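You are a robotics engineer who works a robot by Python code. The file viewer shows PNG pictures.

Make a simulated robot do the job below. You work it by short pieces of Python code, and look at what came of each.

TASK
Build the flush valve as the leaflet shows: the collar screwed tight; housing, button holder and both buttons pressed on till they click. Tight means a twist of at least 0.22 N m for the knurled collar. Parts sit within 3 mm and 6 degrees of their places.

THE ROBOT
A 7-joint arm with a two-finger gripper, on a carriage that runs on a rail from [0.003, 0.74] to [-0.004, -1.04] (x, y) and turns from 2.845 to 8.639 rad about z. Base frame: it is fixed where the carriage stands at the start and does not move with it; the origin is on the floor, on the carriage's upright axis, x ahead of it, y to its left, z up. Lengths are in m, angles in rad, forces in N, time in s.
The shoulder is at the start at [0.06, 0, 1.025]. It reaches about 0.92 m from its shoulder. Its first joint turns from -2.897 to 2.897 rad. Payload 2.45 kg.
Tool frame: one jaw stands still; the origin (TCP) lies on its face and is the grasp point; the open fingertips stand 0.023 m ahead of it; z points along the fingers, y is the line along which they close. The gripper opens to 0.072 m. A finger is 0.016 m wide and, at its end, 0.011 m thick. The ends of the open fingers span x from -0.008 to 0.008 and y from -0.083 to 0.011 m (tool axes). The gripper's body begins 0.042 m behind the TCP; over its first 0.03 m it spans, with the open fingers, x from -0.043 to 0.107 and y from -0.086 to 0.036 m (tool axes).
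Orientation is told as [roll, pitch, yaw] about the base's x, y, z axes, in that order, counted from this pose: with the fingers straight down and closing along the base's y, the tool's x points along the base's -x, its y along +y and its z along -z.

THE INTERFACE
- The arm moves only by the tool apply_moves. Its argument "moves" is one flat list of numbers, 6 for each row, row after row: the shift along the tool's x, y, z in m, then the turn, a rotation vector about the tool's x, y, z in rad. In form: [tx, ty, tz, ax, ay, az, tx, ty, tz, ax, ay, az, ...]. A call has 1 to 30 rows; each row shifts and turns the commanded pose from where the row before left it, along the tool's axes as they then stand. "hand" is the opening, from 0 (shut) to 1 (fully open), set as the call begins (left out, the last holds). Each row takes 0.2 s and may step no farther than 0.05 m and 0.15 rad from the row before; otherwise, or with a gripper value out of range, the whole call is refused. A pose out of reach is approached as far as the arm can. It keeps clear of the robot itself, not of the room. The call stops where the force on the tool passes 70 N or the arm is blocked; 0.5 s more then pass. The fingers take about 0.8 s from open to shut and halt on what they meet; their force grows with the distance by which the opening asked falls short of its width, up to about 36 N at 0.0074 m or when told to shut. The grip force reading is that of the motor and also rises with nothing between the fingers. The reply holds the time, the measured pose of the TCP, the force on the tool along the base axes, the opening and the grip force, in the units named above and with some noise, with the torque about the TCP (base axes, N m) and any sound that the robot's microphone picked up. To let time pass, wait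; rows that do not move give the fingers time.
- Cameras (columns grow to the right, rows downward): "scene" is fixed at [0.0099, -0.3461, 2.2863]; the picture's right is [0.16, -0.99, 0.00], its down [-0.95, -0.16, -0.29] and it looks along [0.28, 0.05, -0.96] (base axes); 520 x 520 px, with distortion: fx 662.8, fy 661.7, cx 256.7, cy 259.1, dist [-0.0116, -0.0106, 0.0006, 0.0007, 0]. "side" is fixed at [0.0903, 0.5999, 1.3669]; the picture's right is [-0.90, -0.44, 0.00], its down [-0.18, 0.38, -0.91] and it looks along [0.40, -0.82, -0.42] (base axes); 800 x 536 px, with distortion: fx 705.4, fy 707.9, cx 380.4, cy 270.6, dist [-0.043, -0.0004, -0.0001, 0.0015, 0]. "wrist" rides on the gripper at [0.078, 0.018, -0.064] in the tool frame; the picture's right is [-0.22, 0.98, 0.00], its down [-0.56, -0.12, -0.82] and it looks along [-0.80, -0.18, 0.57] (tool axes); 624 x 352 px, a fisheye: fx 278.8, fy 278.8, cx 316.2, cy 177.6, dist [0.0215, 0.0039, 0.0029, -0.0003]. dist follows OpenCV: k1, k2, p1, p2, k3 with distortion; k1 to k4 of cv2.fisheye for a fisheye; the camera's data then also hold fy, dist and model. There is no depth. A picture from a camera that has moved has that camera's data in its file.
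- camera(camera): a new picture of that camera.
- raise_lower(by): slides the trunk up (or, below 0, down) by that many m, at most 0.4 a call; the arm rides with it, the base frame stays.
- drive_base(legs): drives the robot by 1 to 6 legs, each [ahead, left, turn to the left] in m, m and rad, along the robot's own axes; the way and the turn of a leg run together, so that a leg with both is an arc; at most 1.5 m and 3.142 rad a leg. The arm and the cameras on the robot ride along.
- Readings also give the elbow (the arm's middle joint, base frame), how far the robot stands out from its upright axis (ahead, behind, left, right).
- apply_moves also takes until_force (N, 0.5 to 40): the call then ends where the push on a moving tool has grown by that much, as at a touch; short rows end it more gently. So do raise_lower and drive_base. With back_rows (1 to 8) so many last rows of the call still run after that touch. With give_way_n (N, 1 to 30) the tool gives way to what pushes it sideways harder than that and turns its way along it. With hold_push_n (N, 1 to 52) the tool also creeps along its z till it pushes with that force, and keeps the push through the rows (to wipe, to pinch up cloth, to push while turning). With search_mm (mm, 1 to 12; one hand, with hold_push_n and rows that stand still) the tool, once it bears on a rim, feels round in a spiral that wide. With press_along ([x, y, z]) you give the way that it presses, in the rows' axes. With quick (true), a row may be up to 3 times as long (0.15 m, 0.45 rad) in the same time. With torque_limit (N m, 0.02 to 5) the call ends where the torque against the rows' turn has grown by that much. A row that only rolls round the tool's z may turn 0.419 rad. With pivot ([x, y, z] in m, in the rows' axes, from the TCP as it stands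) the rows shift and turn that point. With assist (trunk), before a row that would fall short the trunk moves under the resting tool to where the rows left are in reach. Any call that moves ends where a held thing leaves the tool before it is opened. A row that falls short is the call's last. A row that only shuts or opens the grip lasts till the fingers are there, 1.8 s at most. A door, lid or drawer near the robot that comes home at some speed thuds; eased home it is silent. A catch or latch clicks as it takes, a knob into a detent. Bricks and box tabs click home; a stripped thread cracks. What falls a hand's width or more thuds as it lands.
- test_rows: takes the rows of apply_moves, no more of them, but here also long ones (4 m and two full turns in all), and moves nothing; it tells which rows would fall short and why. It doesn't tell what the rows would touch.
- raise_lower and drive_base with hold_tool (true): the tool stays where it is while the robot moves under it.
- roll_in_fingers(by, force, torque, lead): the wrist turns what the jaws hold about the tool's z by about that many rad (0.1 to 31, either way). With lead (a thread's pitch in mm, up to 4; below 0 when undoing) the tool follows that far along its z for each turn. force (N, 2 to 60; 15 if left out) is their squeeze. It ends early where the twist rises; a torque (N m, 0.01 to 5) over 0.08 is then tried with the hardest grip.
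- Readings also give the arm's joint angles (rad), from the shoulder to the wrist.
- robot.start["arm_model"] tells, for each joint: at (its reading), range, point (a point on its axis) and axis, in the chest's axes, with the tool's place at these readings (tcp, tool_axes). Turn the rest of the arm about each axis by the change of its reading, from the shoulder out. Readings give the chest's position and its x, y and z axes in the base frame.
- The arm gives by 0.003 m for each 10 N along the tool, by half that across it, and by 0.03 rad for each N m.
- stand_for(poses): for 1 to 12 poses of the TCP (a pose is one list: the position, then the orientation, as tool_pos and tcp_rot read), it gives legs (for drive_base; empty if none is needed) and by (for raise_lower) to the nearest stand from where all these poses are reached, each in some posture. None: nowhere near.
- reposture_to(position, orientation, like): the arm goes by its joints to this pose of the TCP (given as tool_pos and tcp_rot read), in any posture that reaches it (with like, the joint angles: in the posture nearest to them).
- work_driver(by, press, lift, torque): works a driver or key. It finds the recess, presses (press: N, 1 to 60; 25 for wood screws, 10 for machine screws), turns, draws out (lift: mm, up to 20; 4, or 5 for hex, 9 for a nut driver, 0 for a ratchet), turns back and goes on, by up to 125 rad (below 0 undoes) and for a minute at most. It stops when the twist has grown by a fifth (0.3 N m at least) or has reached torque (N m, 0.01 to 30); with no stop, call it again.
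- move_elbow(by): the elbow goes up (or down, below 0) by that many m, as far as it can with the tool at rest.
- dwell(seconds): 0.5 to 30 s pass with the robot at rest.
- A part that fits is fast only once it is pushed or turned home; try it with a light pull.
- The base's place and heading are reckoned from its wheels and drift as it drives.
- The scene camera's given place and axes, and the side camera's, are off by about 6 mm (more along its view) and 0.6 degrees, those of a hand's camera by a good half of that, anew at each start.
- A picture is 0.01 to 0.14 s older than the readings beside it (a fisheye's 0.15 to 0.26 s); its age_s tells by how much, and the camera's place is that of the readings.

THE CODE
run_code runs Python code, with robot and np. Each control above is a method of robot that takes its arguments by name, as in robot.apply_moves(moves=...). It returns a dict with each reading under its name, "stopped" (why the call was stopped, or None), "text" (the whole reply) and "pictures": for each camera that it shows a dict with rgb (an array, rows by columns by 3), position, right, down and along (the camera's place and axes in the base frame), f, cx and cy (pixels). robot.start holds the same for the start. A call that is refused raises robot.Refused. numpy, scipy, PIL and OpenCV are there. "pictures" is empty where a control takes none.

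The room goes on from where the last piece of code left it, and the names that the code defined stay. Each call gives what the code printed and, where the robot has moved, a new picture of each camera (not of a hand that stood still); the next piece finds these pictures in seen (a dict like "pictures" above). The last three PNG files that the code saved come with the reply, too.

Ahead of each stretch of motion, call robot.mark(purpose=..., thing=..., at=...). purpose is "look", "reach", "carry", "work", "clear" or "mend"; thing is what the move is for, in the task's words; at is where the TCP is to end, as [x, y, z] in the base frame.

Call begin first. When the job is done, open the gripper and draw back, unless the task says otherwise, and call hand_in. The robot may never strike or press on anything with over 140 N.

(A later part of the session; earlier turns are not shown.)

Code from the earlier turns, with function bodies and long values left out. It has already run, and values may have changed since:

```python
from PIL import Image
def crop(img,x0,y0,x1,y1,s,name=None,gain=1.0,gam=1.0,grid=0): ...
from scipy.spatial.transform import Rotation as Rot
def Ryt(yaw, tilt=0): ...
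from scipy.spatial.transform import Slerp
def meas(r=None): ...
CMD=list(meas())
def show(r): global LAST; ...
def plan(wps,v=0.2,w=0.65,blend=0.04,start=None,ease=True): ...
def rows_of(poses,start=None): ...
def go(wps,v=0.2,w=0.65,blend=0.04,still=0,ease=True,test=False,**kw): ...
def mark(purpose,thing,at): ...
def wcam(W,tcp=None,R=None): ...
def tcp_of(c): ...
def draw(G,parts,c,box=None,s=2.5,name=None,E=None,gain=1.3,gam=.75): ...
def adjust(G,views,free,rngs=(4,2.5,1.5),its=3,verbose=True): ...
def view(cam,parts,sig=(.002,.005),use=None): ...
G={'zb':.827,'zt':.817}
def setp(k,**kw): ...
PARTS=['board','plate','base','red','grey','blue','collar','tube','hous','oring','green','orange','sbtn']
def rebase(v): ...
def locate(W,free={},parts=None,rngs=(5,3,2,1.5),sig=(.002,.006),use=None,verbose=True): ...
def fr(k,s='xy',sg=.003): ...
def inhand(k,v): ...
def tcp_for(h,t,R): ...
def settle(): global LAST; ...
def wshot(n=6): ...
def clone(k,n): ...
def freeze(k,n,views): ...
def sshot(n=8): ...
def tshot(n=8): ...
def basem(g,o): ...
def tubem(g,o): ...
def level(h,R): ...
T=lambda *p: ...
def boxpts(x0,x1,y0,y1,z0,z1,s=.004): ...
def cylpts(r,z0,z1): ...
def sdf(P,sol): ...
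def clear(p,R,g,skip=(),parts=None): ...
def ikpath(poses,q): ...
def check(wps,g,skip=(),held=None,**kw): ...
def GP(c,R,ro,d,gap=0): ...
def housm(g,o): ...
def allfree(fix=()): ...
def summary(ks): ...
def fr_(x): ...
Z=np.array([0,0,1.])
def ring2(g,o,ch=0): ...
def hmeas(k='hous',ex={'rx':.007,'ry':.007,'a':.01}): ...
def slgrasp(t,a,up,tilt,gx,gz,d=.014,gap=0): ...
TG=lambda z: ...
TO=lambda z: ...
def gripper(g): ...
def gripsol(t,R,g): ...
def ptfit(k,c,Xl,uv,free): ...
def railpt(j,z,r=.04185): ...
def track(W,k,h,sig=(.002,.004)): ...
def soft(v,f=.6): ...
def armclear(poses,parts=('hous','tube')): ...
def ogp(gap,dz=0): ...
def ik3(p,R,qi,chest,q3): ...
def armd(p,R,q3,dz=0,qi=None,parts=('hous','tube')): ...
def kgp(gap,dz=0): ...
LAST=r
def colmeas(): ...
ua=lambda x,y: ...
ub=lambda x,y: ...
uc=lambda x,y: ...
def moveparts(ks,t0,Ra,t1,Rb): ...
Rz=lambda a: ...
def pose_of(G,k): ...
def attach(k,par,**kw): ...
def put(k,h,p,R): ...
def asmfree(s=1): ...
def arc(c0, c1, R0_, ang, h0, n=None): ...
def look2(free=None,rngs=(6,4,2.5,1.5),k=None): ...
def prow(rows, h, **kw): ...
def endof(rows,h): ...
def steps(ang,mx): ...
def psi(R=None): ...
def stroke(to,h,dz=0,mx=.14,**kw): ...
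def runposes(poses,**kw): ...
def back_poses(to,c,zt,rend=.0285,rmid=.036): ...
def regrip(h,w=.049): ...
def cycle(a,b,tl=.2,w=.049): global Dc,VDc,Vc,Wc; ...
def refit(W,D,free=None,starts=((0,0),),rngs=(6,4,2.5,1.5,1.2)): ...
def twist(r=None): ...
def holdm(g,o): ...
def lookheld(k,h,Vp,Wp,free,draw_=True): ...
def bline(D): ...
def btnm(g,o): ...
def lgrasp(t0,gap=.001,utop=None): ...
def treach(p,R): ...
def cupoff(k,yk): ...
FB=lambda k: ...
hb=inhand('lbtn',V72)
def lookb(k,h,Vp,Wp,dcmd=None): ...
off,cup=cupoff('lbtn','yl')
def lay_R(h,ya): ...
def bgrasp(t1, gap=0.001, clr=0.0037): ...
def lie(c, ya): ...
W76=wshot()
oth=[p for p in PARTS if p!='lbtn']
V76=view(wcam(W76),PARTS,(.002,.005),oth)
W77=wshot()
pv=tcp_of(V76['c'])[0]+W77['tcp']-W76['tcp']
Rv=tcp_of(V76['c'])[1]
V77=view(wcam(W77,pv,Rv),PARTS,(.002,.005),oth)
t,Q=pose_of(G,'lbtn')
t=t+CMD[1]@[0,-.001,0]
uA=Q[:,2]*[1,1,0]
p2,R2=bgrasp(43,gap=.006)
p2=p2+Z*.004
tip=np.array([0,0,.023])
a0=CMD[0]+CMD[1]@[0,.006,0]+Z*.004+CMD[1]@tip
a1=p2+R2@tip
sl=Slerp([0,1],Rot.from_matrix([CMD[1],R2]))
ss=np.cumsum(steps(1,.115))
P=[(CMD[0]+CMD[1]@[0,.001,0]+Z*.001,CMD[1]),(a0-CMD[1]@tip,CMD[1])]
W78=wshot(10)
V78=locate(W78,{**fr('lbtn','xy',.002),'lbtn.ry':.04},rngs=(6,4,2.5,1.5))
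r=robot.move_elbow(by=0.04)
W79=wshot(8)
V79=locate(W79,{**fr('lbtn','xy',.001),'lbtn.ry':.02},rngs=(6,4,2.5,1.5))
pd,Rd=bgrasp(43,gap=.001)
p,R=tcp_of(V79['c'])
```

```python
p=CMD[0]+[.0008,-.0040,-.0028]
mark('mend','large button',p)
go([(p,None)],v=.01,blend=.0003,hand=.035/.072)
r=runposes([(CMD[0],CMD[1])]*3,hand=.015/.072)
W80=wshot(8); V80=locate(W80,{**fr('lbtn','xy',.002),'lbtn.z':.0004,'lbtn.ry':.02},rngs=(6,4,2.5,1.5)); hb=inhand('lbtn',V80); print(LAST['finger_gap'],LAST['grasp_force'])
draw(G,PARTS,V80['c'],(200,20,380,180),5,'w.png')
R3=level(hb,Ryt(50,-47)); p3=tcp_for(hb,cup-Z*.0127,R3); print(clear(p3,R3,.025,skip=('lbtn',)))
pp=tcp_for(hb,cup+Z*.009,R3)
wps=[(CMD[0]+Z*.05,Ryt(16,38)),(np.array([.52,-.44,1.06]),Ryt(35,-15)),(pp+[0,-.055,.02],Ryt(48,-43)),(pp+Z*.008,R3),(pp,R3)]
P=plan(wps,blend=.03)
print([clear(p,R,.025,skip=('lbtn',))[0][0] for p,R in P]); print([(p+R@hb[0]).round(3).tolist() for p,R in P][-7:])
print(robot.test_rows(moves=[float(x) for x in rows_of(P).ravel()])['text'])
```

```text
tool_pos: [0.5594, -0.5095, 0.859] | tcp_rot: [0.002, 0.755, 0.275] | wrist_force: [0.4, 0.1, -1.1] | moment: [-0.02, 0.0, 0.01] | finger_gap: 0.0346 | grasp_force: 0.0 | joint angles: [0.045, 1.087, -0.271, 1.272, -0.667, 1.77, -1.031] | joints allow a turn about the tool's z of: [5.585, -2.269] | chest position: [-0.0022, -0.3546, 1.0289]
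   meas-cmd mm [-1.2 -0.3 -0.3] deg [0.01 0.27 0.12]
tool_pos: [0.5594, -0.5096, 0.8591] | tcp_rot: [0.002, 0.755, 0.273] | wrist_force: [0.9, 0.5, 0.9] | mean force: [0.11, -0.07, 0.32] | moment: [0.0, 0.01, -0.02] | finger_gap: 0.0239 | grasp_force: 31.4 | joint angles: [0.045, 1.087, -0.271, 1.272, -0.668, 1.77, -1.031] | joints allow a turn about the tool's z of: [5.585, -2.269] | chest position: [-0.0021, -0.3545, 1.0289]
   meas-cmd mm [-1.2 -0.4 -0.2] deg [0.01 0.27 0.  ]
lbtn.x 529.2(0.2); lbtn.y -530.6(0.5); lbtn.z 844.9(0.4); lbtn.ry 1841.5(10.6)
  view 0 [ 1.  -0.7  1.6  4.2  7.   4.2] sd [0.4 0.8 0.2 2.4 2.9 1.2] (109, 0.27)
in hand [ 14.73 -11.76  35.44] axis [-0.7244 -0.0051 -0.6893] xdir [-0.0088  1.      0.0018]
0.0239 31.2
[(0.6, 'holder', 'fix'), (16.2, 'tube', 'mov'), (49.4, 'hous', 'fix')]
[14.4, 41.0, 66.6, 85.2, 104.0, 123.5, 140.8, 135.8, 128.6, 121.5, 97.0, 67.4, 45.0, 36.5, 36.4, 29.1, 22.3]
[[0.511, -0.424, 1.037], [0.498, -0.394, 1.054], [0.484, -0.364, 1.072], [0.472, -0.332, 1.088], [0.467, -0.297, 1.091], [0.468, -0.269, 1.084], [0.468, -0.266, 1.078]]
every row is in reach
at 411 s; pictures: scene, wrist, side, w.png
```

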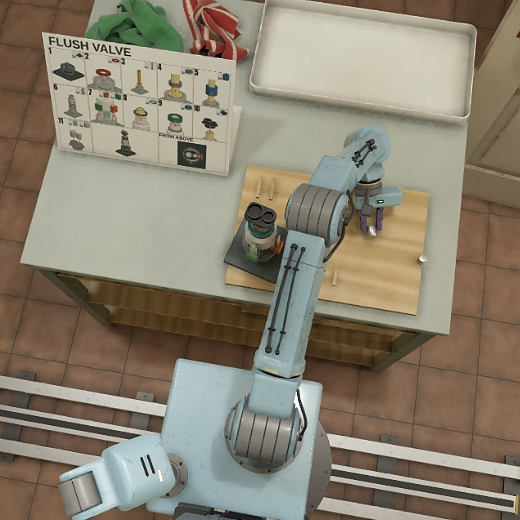

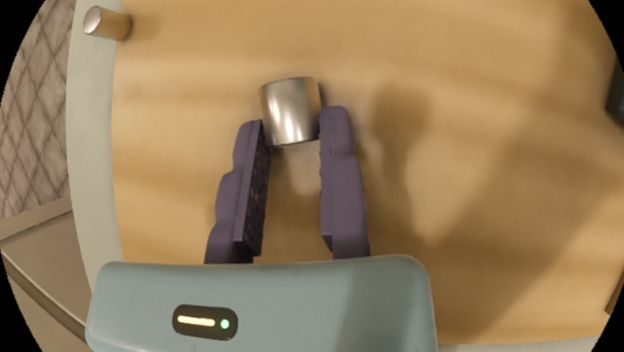

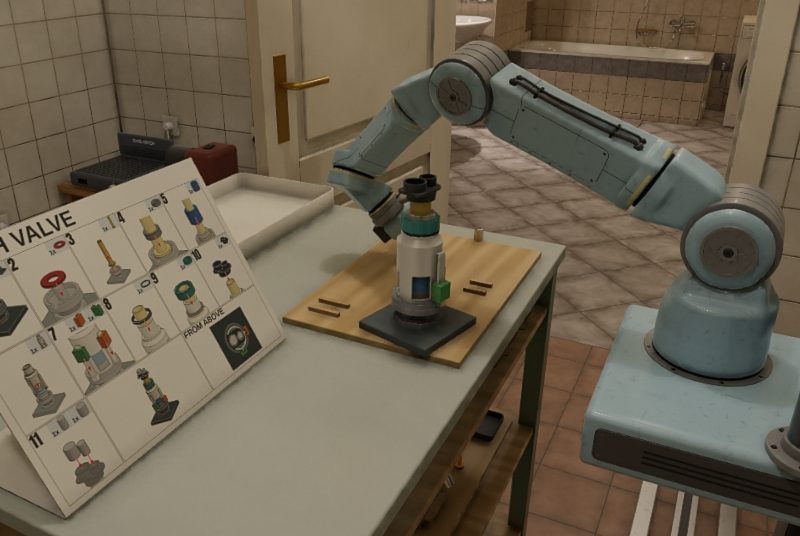

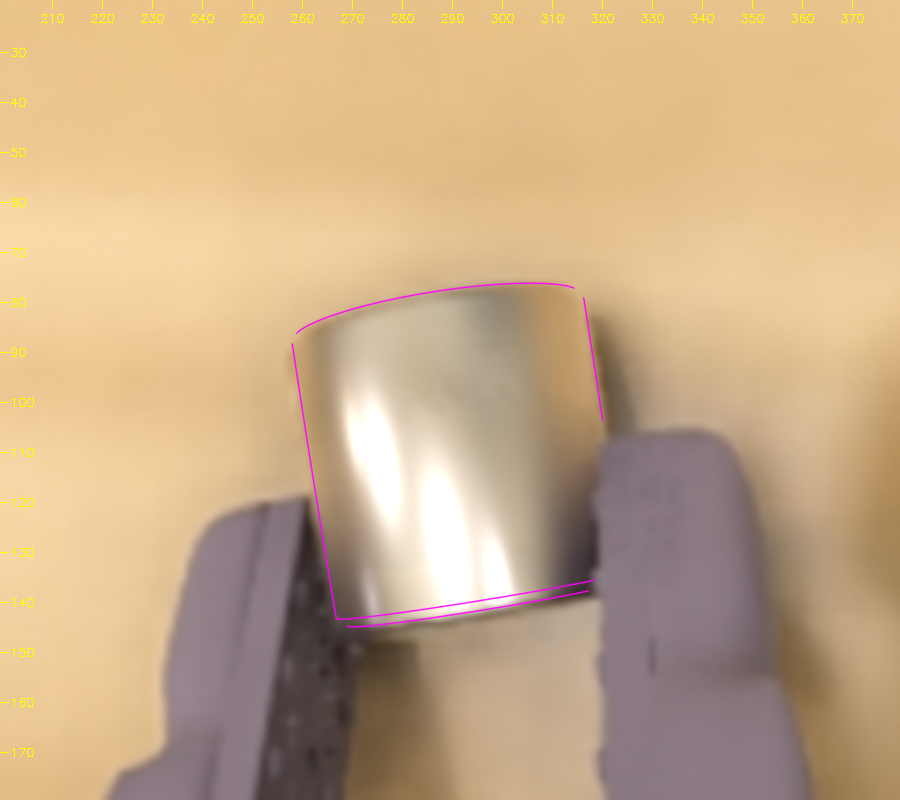

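```python
mark('carry','large button',pp)
runposes(P)
W81=wshot(10); D81=sshot()
hb=(hb[0]+[.0006,0,-.0006],hb[1])
put('lbtn',hb,*meas()); oth=[p for p in PARTS if p!='lbtn']
V81=view(wcam(W81),PARTS,(.002,.006),oth); VD81=view(D81,PARTS,(.0002,.0003),oth)
adjust(G,[V81,VD81],fr('holder','xya',.001),rngs=(8,5,3,2,1.5))
put('lbtn',hb,*tcp_of(V81['c']))
V81=view(V81['c'],PARTS,(.001,.004),None); VD81=view(D81,PARTS,(.0002,.0003),None)
adjust(G,[V81,VD81],FB('lbtn'),rngs=(3,2,1.5,1.2))
hb=inhand('lbtn',V81); off,cup=cupoff('lbtn','yl')
draw(G,PARTS,V81['c'],(190,0,390,170),5,'w.png')
draw(G,PARTS,VD81['c'],(385,130,460,220),10,'d.png')
```

```text
tool_pos: [0.4501, -0.2697, 1.1142] | tcp_rot: [-0.005, -0.804, 0.872] | wrist_force: [0.5, 0.1, 0.0] | moment: [0.0, 0.04, 0.0] | finger_gap: 0.0239 | grasp_force: 30.7 | joint angles: [0.374, 0.016, 0.333, 2.307, 1.023, 0.752, -2.07] | joints allow a turn about the tool's z of: [5.061, -0.873] | chest position: [-0.0022, -0.3545, 1.0289]
   meas-cmd mm [1.6 0.  1.6] deg [-0.21  0.3  -0.25]
holder.x 463.2(0.5); holder.y -278.5(0.6); holder.a -255.3(7.2)
  view 0 [ 0.4  1.  -0.1 12.8  0.5  0.6] sd [0.6 0.8 0.4 2.3 3.5 5.5] (139, 0.2)
  view 1 [-0.  -0.   0.1 -0.2 -0.   0. ] sd [0.2 0.2 0.2 0.2 0.3 0.2] (447, 0.12)
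holder.x 463.3(0.4); holder.y -278.0(0.5); holder.a -256.7(6.0); lbtn.x 468.5(0.4); lbtn.y -265.6(0.5); lbtn.z 1080.5(0.2); lbtn.rx 3.4(8.8); lbtn.ry 0.1(9.9)
  view 0 [ 0.3  0.4 -0.1  2.   0.3  0.4] sd [0.5 0.6 0.3 2.1 2.9 3.6] (173, 0.19)
  view 1 [ 0.  -0.   0.1 -0.2 -0.   0. ] sd [0.2 0.2 0.2 0.2 0.3 0.2] (480, 0.08)
in hand [ 15.7  -11.73  33.7 ] axis [-0.7258  0.0044 -0.6879] xdir [-0.0022  1.      0.0087]
button-cup rim mm [ 1.45 -1.2  11.94] axis [ 0.0001 -0.0034  1.    ] cup [ 0.467  -0.2644  1.0686]
at 416 s; pictures: scene, wrist, side, w.png, d.png
```

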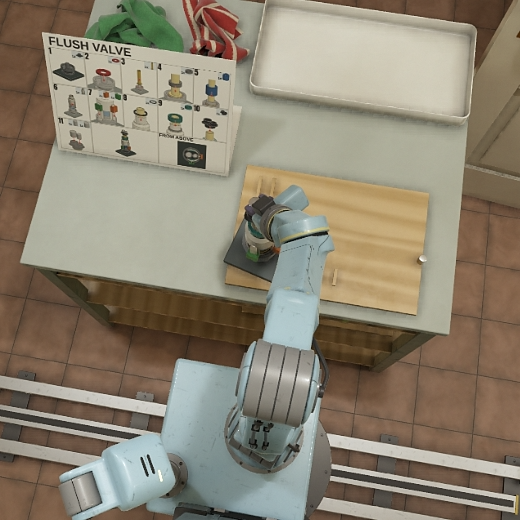

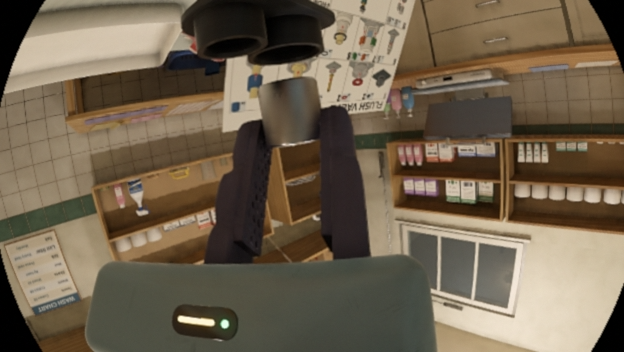

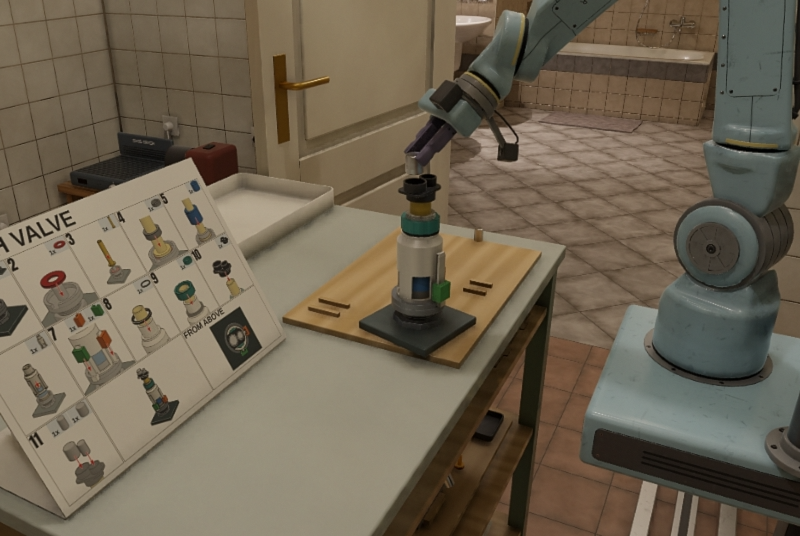

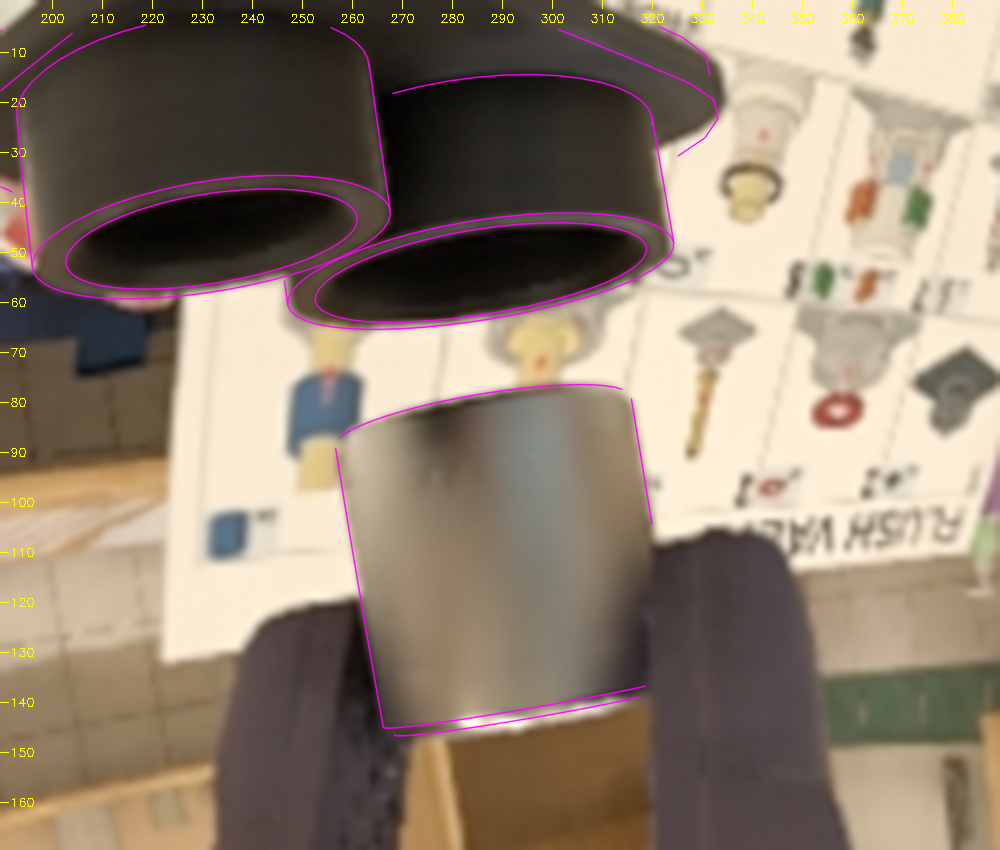

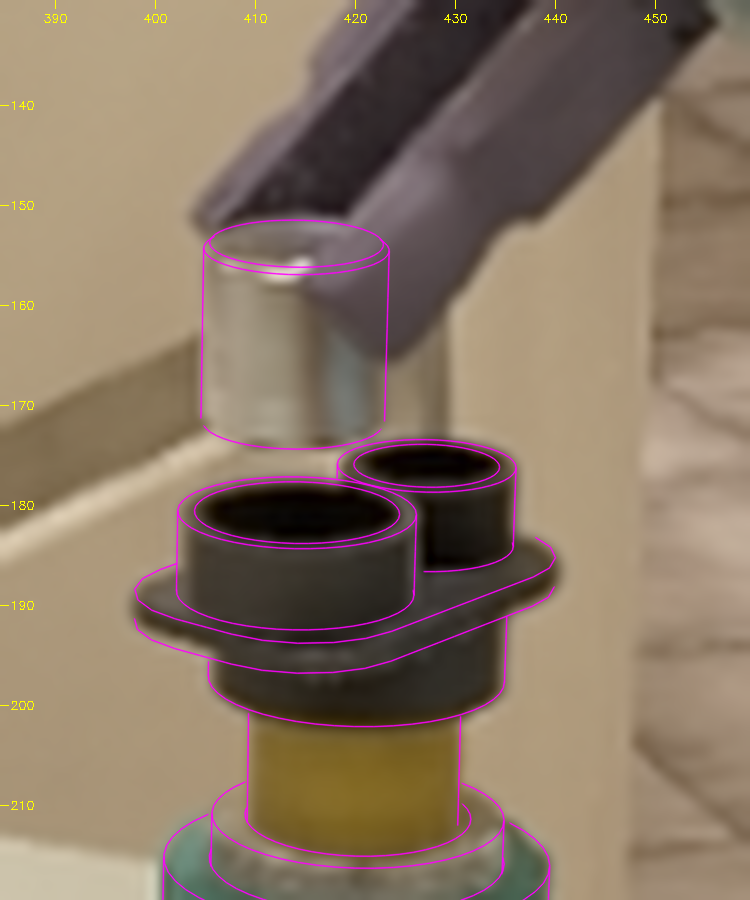

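```python
p=CMD[0]+[-.0013,.0011,-.0097]
mark('carry','large button',p)
go([(p,None)],v=.01,blend=.0005)
W82,D82,V82,VD82=lookb('lbtn',hb,V81,W81); inhand('lbtn',V82); off,cup=cupoff('lbtn','yl')
draw(G,PARTS,V82['c'],(190,0,390,170),5,'w.png')
draw(G,PARTS,VD82['c'],(385,130,460,220),10,'d.png')
```

```text
tool_pos: [0.4481, -0.2691, 1.1049] | tcp_rot: [-0.005, -0.804, 0.872] | wrist_force: [0.7, 0.0, -1.0] | moment: [0.0, 0.0, -0.03] | finger_gap: 0.0239 | grasp_force: 31.5 | joint angles: [0.368, 0.033, 0.335, 2.328, 1.072, 0.728, -2.117] | joints allow a turn about the tool's z of: [5.061, -0.873] | chest position: [-0.002, -0.3545, 1.0289]
   meas-cmd mm [ 0.9 -0.5  2. ] deg [-0.21  0.3  -0.25]
[557, 548, 547, 543, 513]
holder.x 463.3(0.4); holder.y -278.0(0.5); holder.a -262.9(6.3); lbtn.x 467.3(0.4); lbtn.y -264.3(0.5); lbtn.z 1070.5(0.2); lbtn.rx 2.6(9.3); lbtn.ry -0.3(10.2)
  view 0 [-0.1  0.6 -1.1  1.3 -0.4  0.7] sd [0.5 0.6 0.3 2.3 3.2 3.8] (167, 0.23)
  view 1 [-0.  -0.   0.1 -0.2 -0.   0. ] sd [0.2 0.2 0.2 0.2 0.3 0.2] (466, 0.08)

[-0.32, -0.06, 0.01] [-0.04, -0.02, -0.01] 
in hand [ 15.58 -11.62  33.1 ] axis [-0.7269  0.0058 -0.6867] xdir [-0.0016  0.9999  0.0101]
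button-cup rim mm [0.15 0.15 1.99] axis [-0.0003 -0.0026  1.    ] cup [ 0.4671 -0.2644  1.0686]
at 418 s; pictures: scene, wrist, side, w.png, d.png
```

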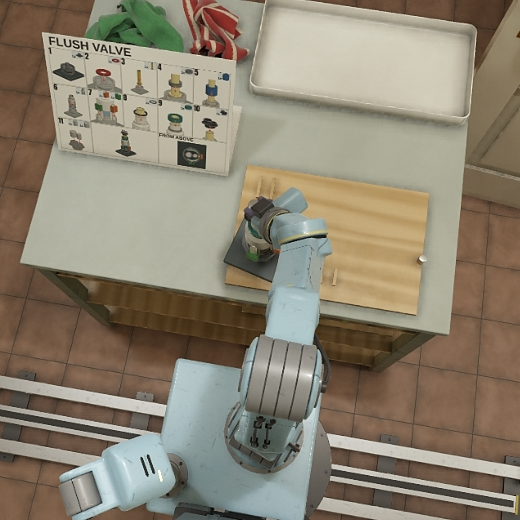

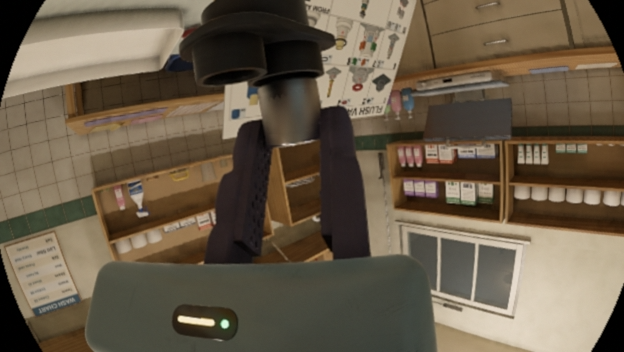

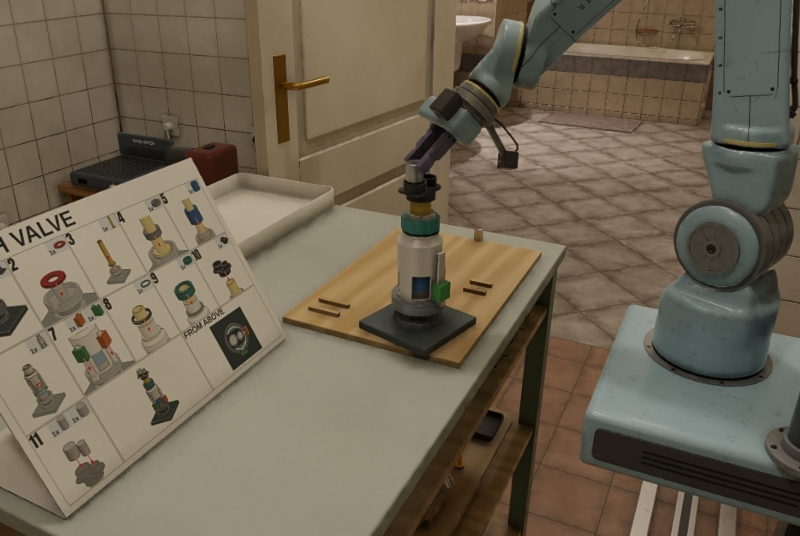

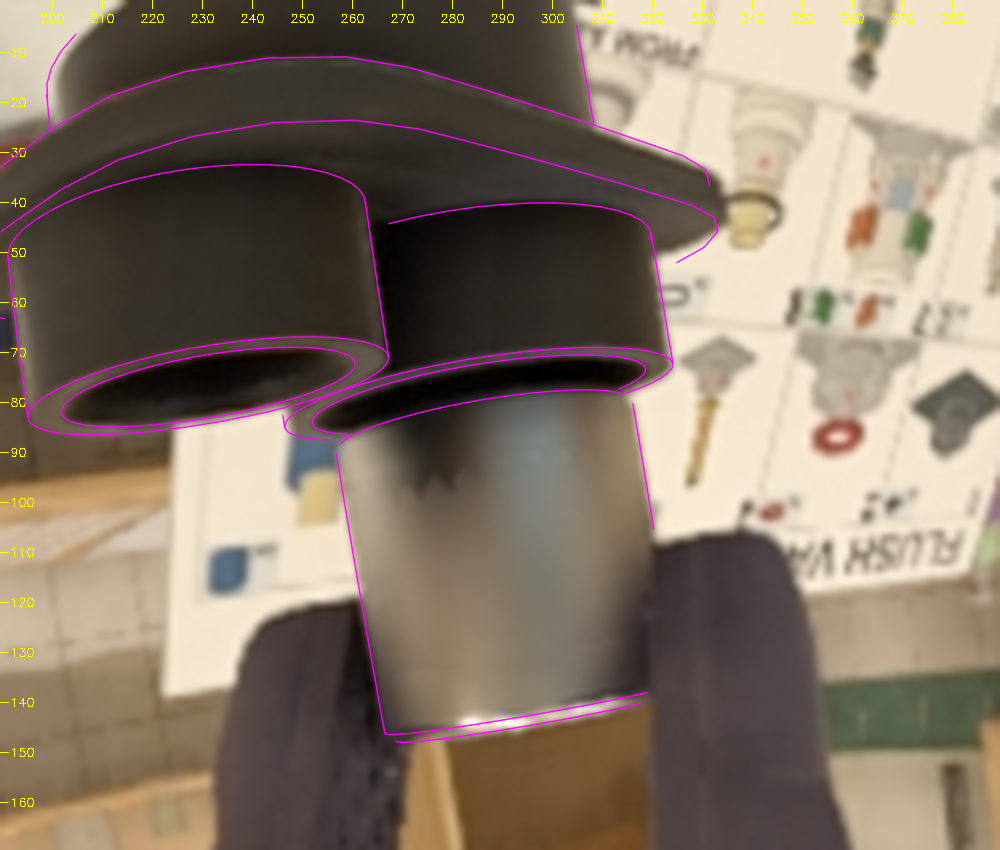

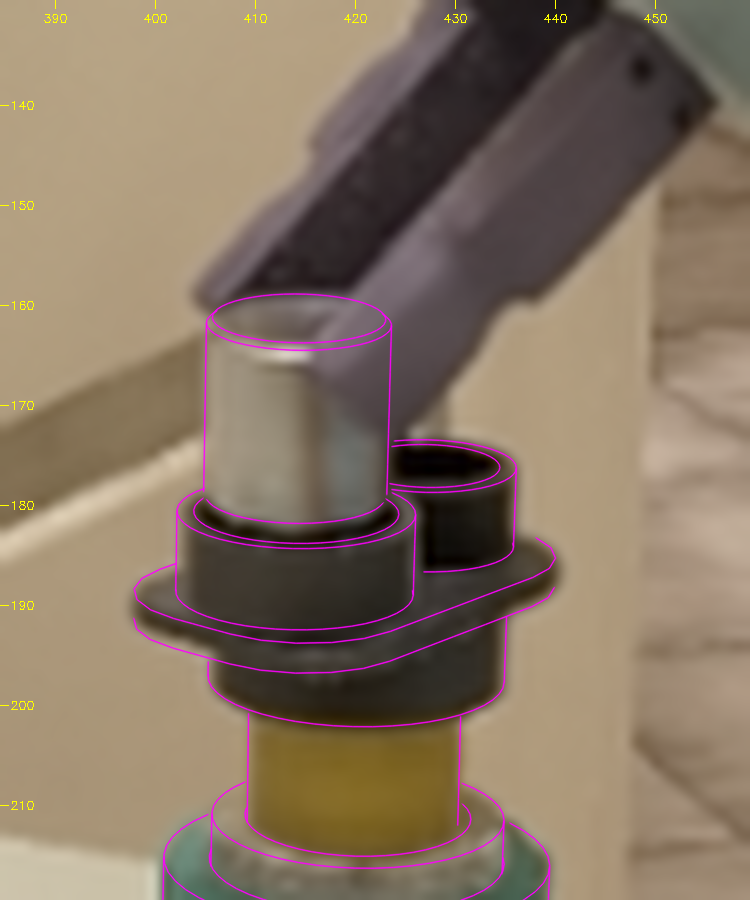

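```python
p=CMD[0]+[-.0001,-.0003,-.0175]
mark('work','large button',p+Z*.003)
r=go([(p,None)],v=.006,blend=.0003,until_force=14)
W83,D83,V83,VD83=lookb('lbtn',hb,V82,W82); inhand('lbtn',V83); off,cup=cupoff('lbtn','yl'); print(clear(*tcp_of(V83['c']),.024,skip=('lbtn',)))
draw(G,PARTS,V83['c'],(180,0,380,170),5,'w.png')
draw(G,PARTS,VD83['c'],(385,140,460,230),10,'d.png')
```

```text
STOPPED stopped in row 17: the force on the tool changed by as much as was asked; the commanded pose now lies on the row's line, as far along as the tool got
tool_pos: [0.449, -0.2688, 1.0905] | tcp_rot: [-0.008, -0.817, 0.871] | wrist_force: [0.5, 0.2, 0.4] | moment: [0.01, 0.01, -0.01] | finger_gap: 0.0239 | grasp_force: 31.3 | joint angles: [0.37, 0.058, 0.335, 2.36, 1.169, 0.709, -2.222] | joints allow a turn about the tool's z of: [5.236, -0.698] | chest position: [-0.0021, -0.3545, 1.0288] | heard: snap | stopped in row 17: the force on the tool changed by as much as was asked; the commanded pose now lies on the row's line, as far along as the tool got
   meas-cmd mm [0. 0. 0.] deg [ 0.28 -0.27 -0.43]
[510, 505, 504, 504, 503]
holder.x 463.4(0.3); holder.y -278.1(0.3); holder.a -231.8(8.5); lbtn.x 468.1(0.7); lbtn.y -264.6(0.5); lbtn.z 1056.6(0.3); lbtn.rx 1.5(11.3); lbtn.ry -2.4(11.3)
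  view 0 [-0.9  0.7  0.4 -2.5 -0.9 -0.6] sd [0.4 0.4 0.3 2.3 3.  3.8] (126, 0.3)
  view 1 [ 0.  -0.   0.1 -0.2 -0.   0. ] sd [0.2 0.2 0.2 0.2 0.3 0.2] (459, 0.08)

[0.43, 0.03, -0.01] [0.06, -0.08, -0.01] 
in hand [ 15.26 -11.85  33.36] axis [-0.7257  0.0058 -0.688 ] xdir [-0.0008  1.      0.0092]
button-cup rim mm [  1.44  -0.2  -11.98] axis [-0.0024 -0.0015  1.    ] cup [ 0.4667 -0.2644  1.0686]
[(0.4, 'holder', 'fix'), (15.7, 'tube', 'mov'), (48.9, 'hous', 'mov')]
at 422 s; pictures: scene, wrist, side, w.png, d.png
```

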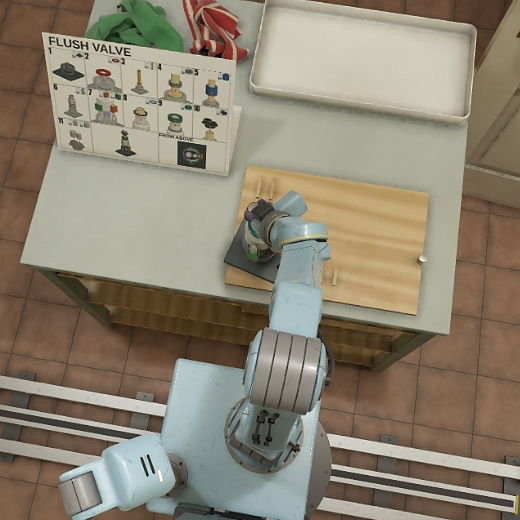

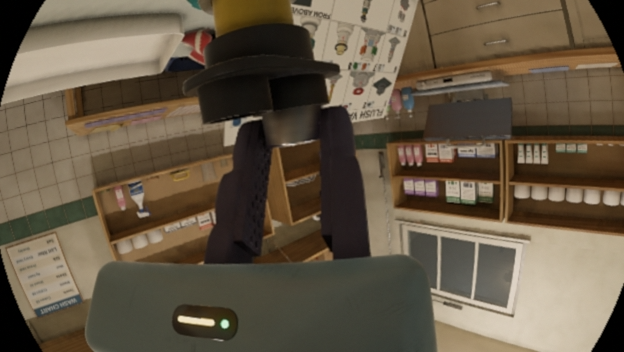

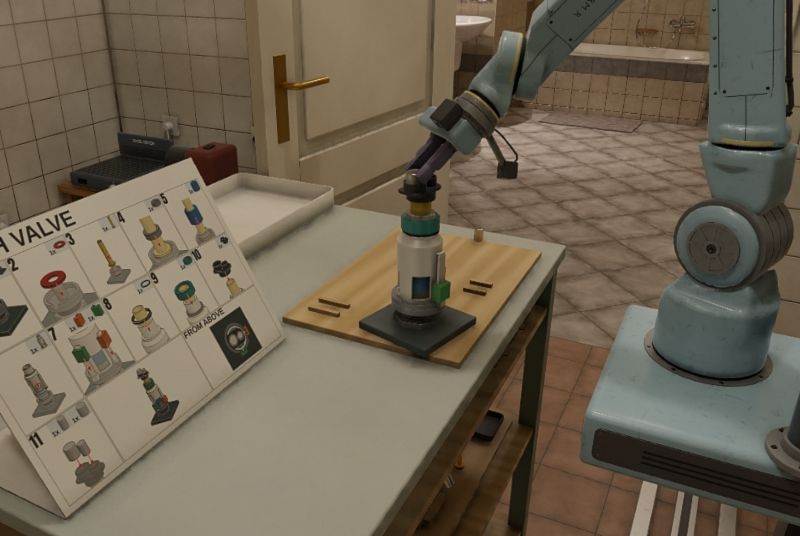

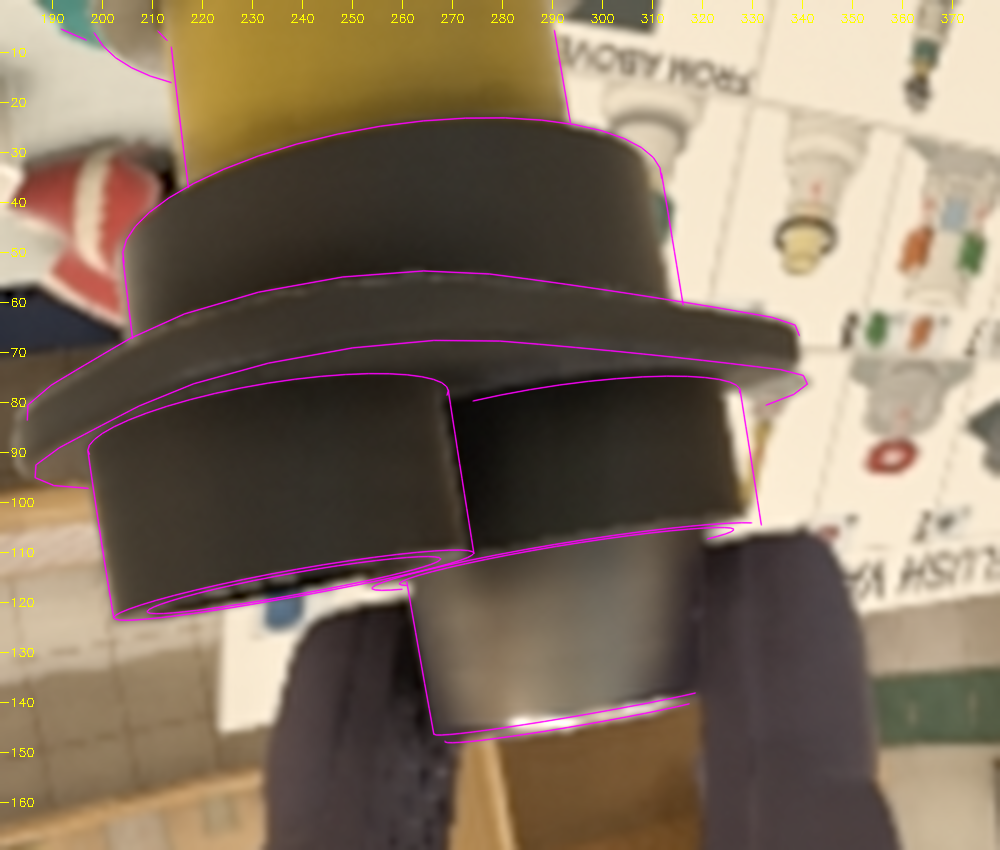

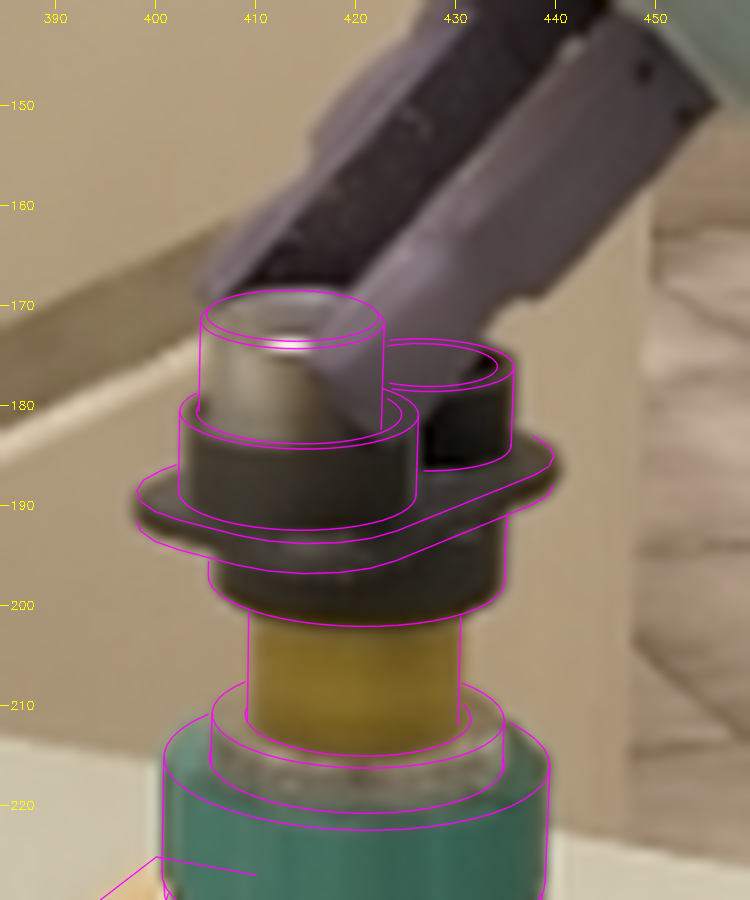

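```python
pb0=CMD[0].copy()
mark('work','large button',pb0+Z*.003)
r=go([(pb0+Z*.003,None)],v=.008,blend=.0003,still=2)
D84=sshot(); print(bline(D83),bline(D84))
im=np.hstack([crop(D['rgbf'],390,150,450,310,6,gain=1.4,gam=.75) for D in (D83,D84)]); Image.fromarray(im).save('d.png')
```

```text
tool_pos: [0.4477, -0.2705, 1.0931] | tcp_rot: [0.004, -0.812, 0.864] | wrist_force: [-0.1, 0.9, -2.3] | mean force: [0.68, -0.16, -1.94] | moment: [0.04, 0.02, -0.01] | finger_gap: 0.0239 | grasp_force: 31.1 | joint angles: [0.37, 0.056, 0.333, 2.353, 1.14, 0.716, -2.194] | joints allow a turn about the tool's z of: [5.061, -0.698] | chest position: [-0.002, -0.3545, 1.0289]
   meas-cmd mm [-1.3 -1.7 -0.4] deg [ 0.37  0.28 -0.33]
291.130566470203 290.27449789439584
at 424 s; pictures: scene, wrist, side, d.png
```

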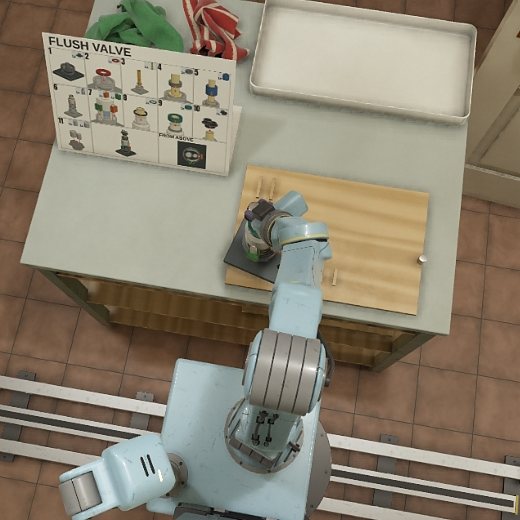

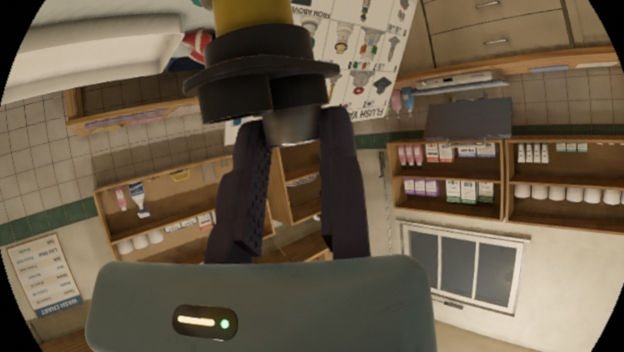

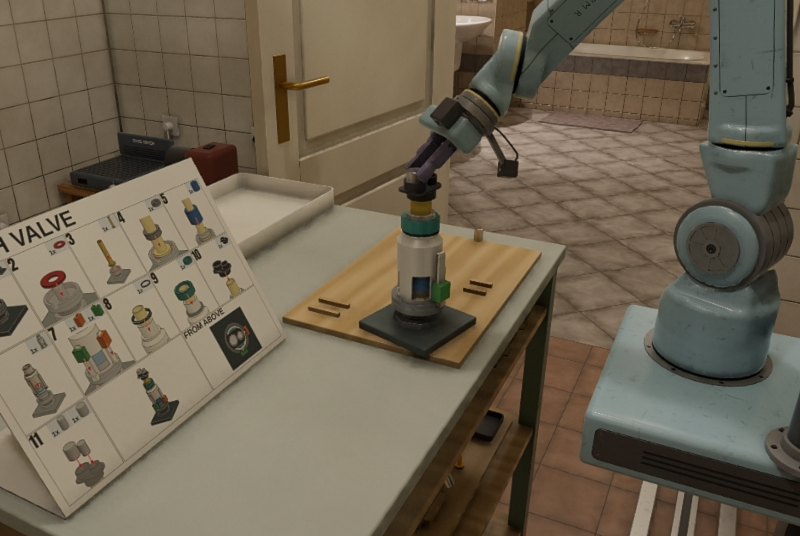

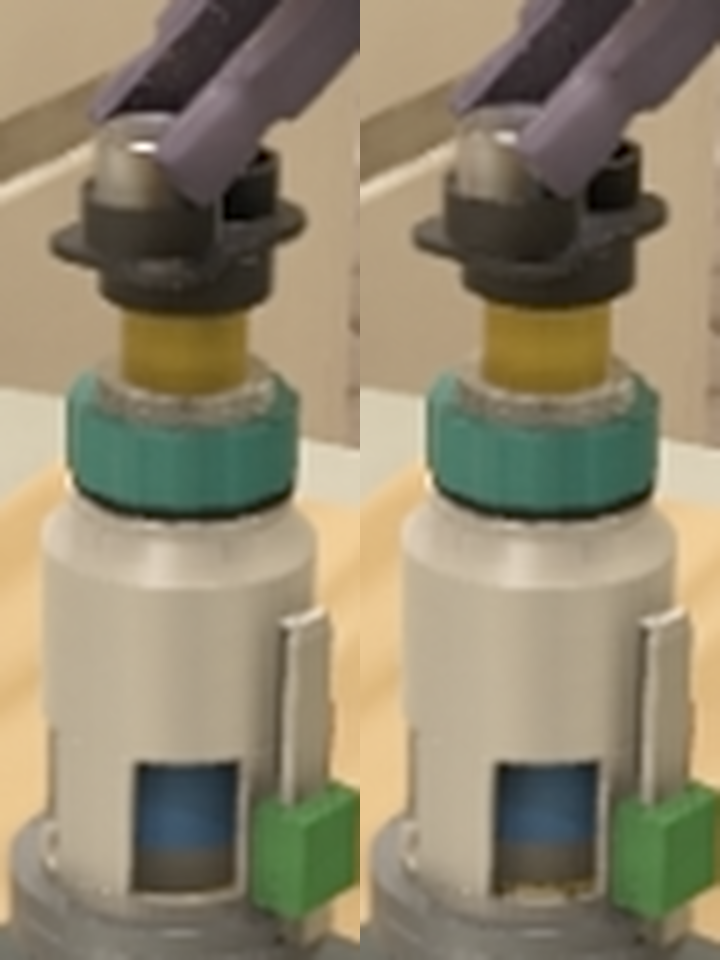

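```python
mark('clear','large button',pb0)
go([(pb0-Z*.0003,None)],v=.008,blend=.0003)
runposes([(CMD[0]+CMD[1]@[0,.0007,0],CMD[1])],hand=.038/.072)
cs=np.array([G['sbtn.x'],G['sbtn.y'],.8321]); Rg=Ryt(68,0)
pg=cs+Z*(.0147+.023)+Rg@[0,.0086+.001,0]; ppre=pg+Z*.032+Rg@[0,.007,0]
P=plan([(CMD[0]+CMD[1]@[0,.004,0]+Z*.004,None),(CMD[0]+CMD[1]@[0,.006,0]+Z*.028,None)],v=.05,blend=.002,ease=False)
P+=plan([(np.array([.46,-.39,1.115]),Ryt(55,-35)),(ppre+[0,.025,.06],Ryt(66,-4)),(ppre,Rg)],blend=.04,start=P[-1])
print([clear(p,R,.038)[0][0] for p,R in P])
mark('reach','small button',ppre)
runposes(P)
W85=wshot(10); D85=sshot(12)
attach('lbtn','holder',y=G['holder.yl'],z=G['holder.h2']-.0125); setp('holder',a=-.26)
V85=view(wcam(W85),PARTS,(.002,.006),None); VD85=view(D85,PARTS,(.0002,.0003),None)
adjust(G,[V85,VD85],{**fr('sbtn','xy',.001),**fr('holder','xyza',.001),'lbtn.z':.001},rngs=(6,4,2.5,1.5))
inhand('sbtn',V85); p,R=tcp_of(V85['c']); print((p-CMD[0])*1e3, bline(D85))
draw(G,PARTS,V85['c'],(230,0,370,130),7,'w.png')
draw(G,PARTS,VD85['c'],(385,150,460,240),10,'d.png')
```

```text
tool_pos: [0.4486, -0.2695, 1.0904] | tcp_rot: [0.0, -0.811, 0.867] | wrist_force: [0.7, 0.7, 1.8] | moment: [0.06, -0.07, -0.02] | finger_gap: 0.0239 | grasp_force: 31.9 | joint angles: [0.37, 0.058, 0.333, 2.358, 1.155, 0.712, -2.21] | joints allow a turn about the tool's z of: [5.236, -0.698] | chest position: [-0.0022, -0.3545, 1.029]
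   meas-cmd mm [-0.4 -0.7  0.2] deg [ 0.22  0.19 -0.33]
tool_pos: [0.4478, -0.2692, 1.0896] | tcp_rot: [-0.001, -0.813, 0.866] | wrist_force: [-0.6, 0.3, 0.8] | moment: [-0.01, 0.01, 0.02] | finger_gap: 0.0383 | grasp_force: 0.0 | joint angles: [0.368, 0.059, 0.335, 2.361, 1.162, 0.709, -2.215] | joints allow a turn about the tool's z of: [5.236, -0.698] | chest position: [-0.0021, -0.3546, 1.0289]
   meas-cmd mm [-0.7 -0.8 -0.6] deg [ 0.29  0.09 -0.42]
[4.2, 7.7, 16.0, 14.6, 23.2, 34.7, 58.7, 87.4, 116.8, 150.7, 173.3, 151.0, 118.2, 87.5, 56.4, 31.5, 22.6]
tool_pos: [0.4764, -0.6421, 0.9013] | tcp_rot: [0.007, -0.001, 1.185] | wrist_force: [0.3, -0.1, -1.4] | moment: [0.03, 0.01, 0.04] | finger_gap: 0.0383 | grasp_force: 0.0 | joint angles: [0.543, 0.682, -0.077, 1.824, -0.117, 0.749, -2.049] | joints allow a turn about the tool's z of: [6.283, -1.571] | chest position: [-0.0021, -0.3546, 1.0289]
   meas-cmd mm [-3.2 -1.2 -0.5] deg [ 0.2   0.35 -0.1 ]
sbtn.x 494.7(0.4); sbtn.y -645.3(0.2); holder.x 462.6(0.5); holder.y -278.4(0.9); holder.z 1040.8(0.4); holder.a -259.0(18.3); lbtn.z 16.0(0.5)
  view 0 [-0.4  0.6 -1.3  3.1 -1.3 -1. ] sd [0.4 0.1 0.4 1.  1.3 0.9] (318, 0.24)
  view 1 [ 0.  -0.   0.1 -0.2 -0.   0. ] sd [0.2 0.2 0.2 0.2 0.3 0.2] (463, 0.13)
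in hand [ -2.75 -19.3   68.4 ] axis [-0.0024  0.0059 -1.    ] xdir [-0.3791 -0.9253 -0.0046]
[-3.5182  0.1074 -1.1548] 291.13883881812166
at 430 s; pictures: scene, wrist, side, w.png, d.png
```

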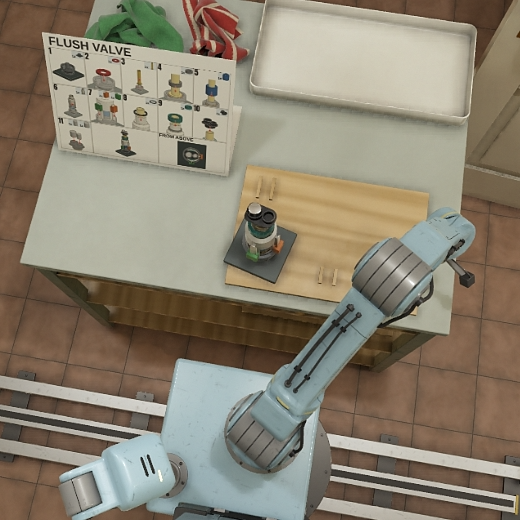

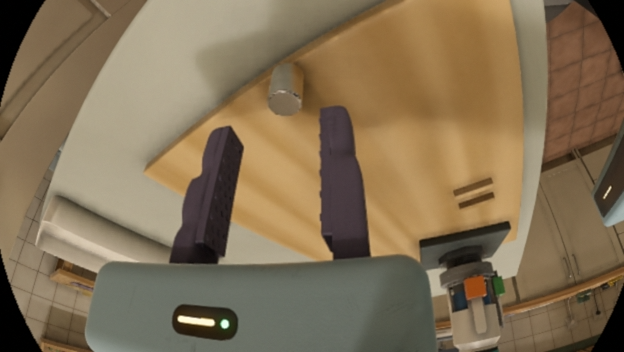

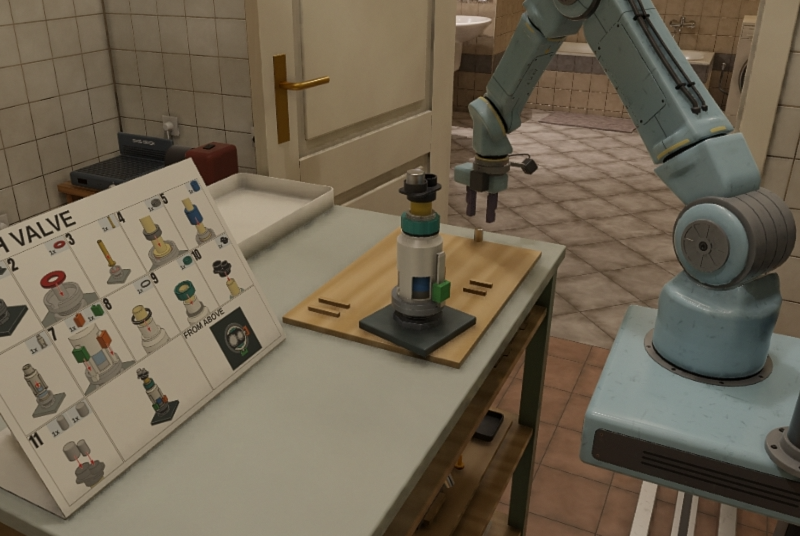

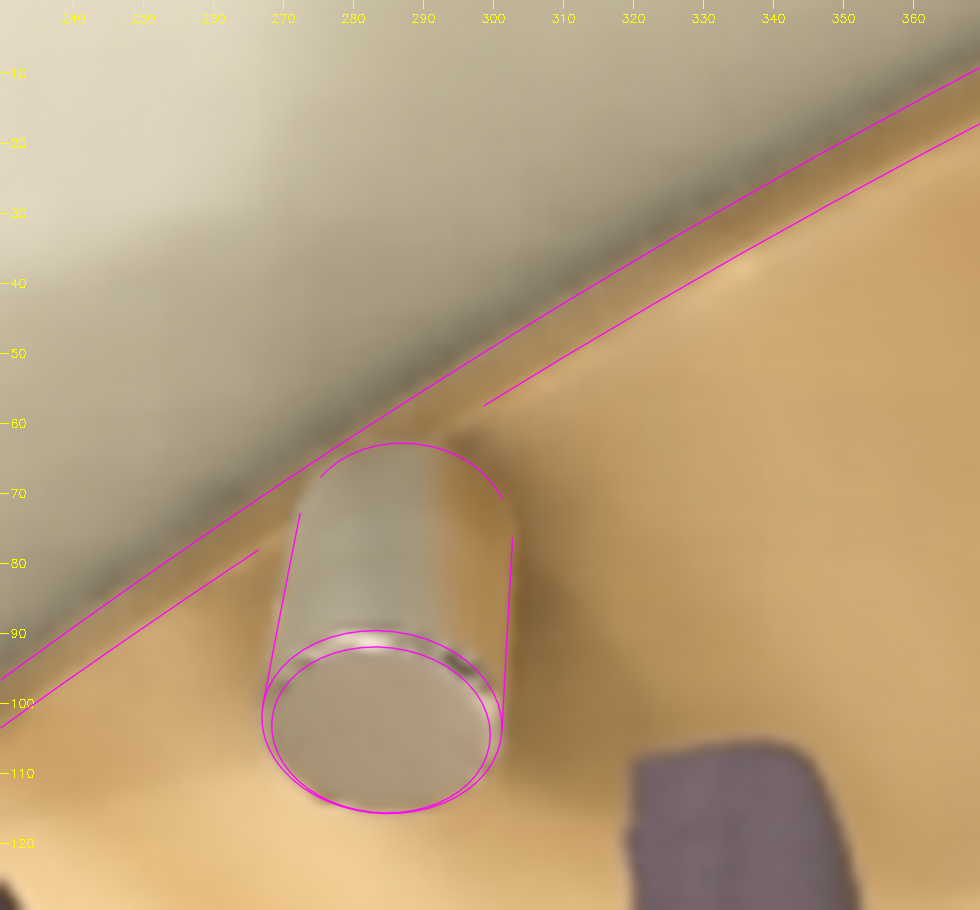

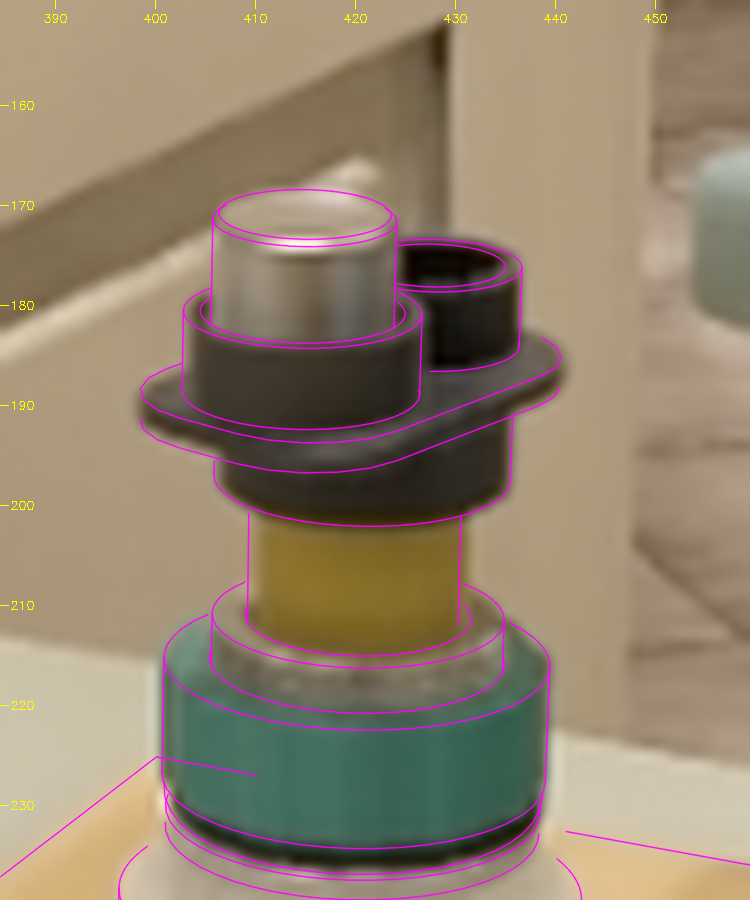

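```python
soft(V85,.7)
cs=np.array([G['sbtn.x'],G['sbtn.y']-.0003,.8321]); pg=cs+Z*(.0147+.023)+Rg@[0,.0086+.003,0]
mark('reach','small button',pg)
go([(pg+Z*.012+Rg@[0,.002,0],Rg),(pg,Rg)],v=.04,blend=.004,hand=.031/.072)
W86=wshot(8); V86=locate(W86,fr('sbtn','xy',.001)); hs=inhand('sbtn',V86)
draw(G,PARTS,V86['c'],(230,30,370,160),7,'w.png')
```

```text
vis-cmd [-3.5  0.1 -1.2] [ 0.26  0.26 -0.28]
tool_pos: [0.4827, -0.6416, 0.8681] | tcp_rot: [0.006, 0.001, 1.183] | wrist_force: [0.1, -0.4, -0.2] | moment: [0.0, 0.0, -0.04] | finger_gap: 0.0307 | grasp_force: 0.0 | joint angles: [0.541, 0.749, -0.066, 1.813, -0.098, 0.684, -2.023] | joints allow a turn about the tool's z of: [6.283, -1.745] | chest position: [-0.0021, -0.3545, 1.0289]
   meas-cmd mm [-1.3 -0.4 -1.7] deg [ 0.08  0.34 -0.22]
sbtn.x 495.1(0.5); sbtn.y -645.1(0.1)
  view 0 [ 0.5  1.8  0.6  2.3  0.3 -1. ] sd [0.5 0.2 0.4 1.  1.7 1.2] (273, 0.25)
in hand [  0.6  -13.24  36.83] axis [-0.001   0.0072 -1.    ] xdir [-0.379  -0.9254 -0.0063]
at 432 s; pictures: scene, wrist, side, w.png
```

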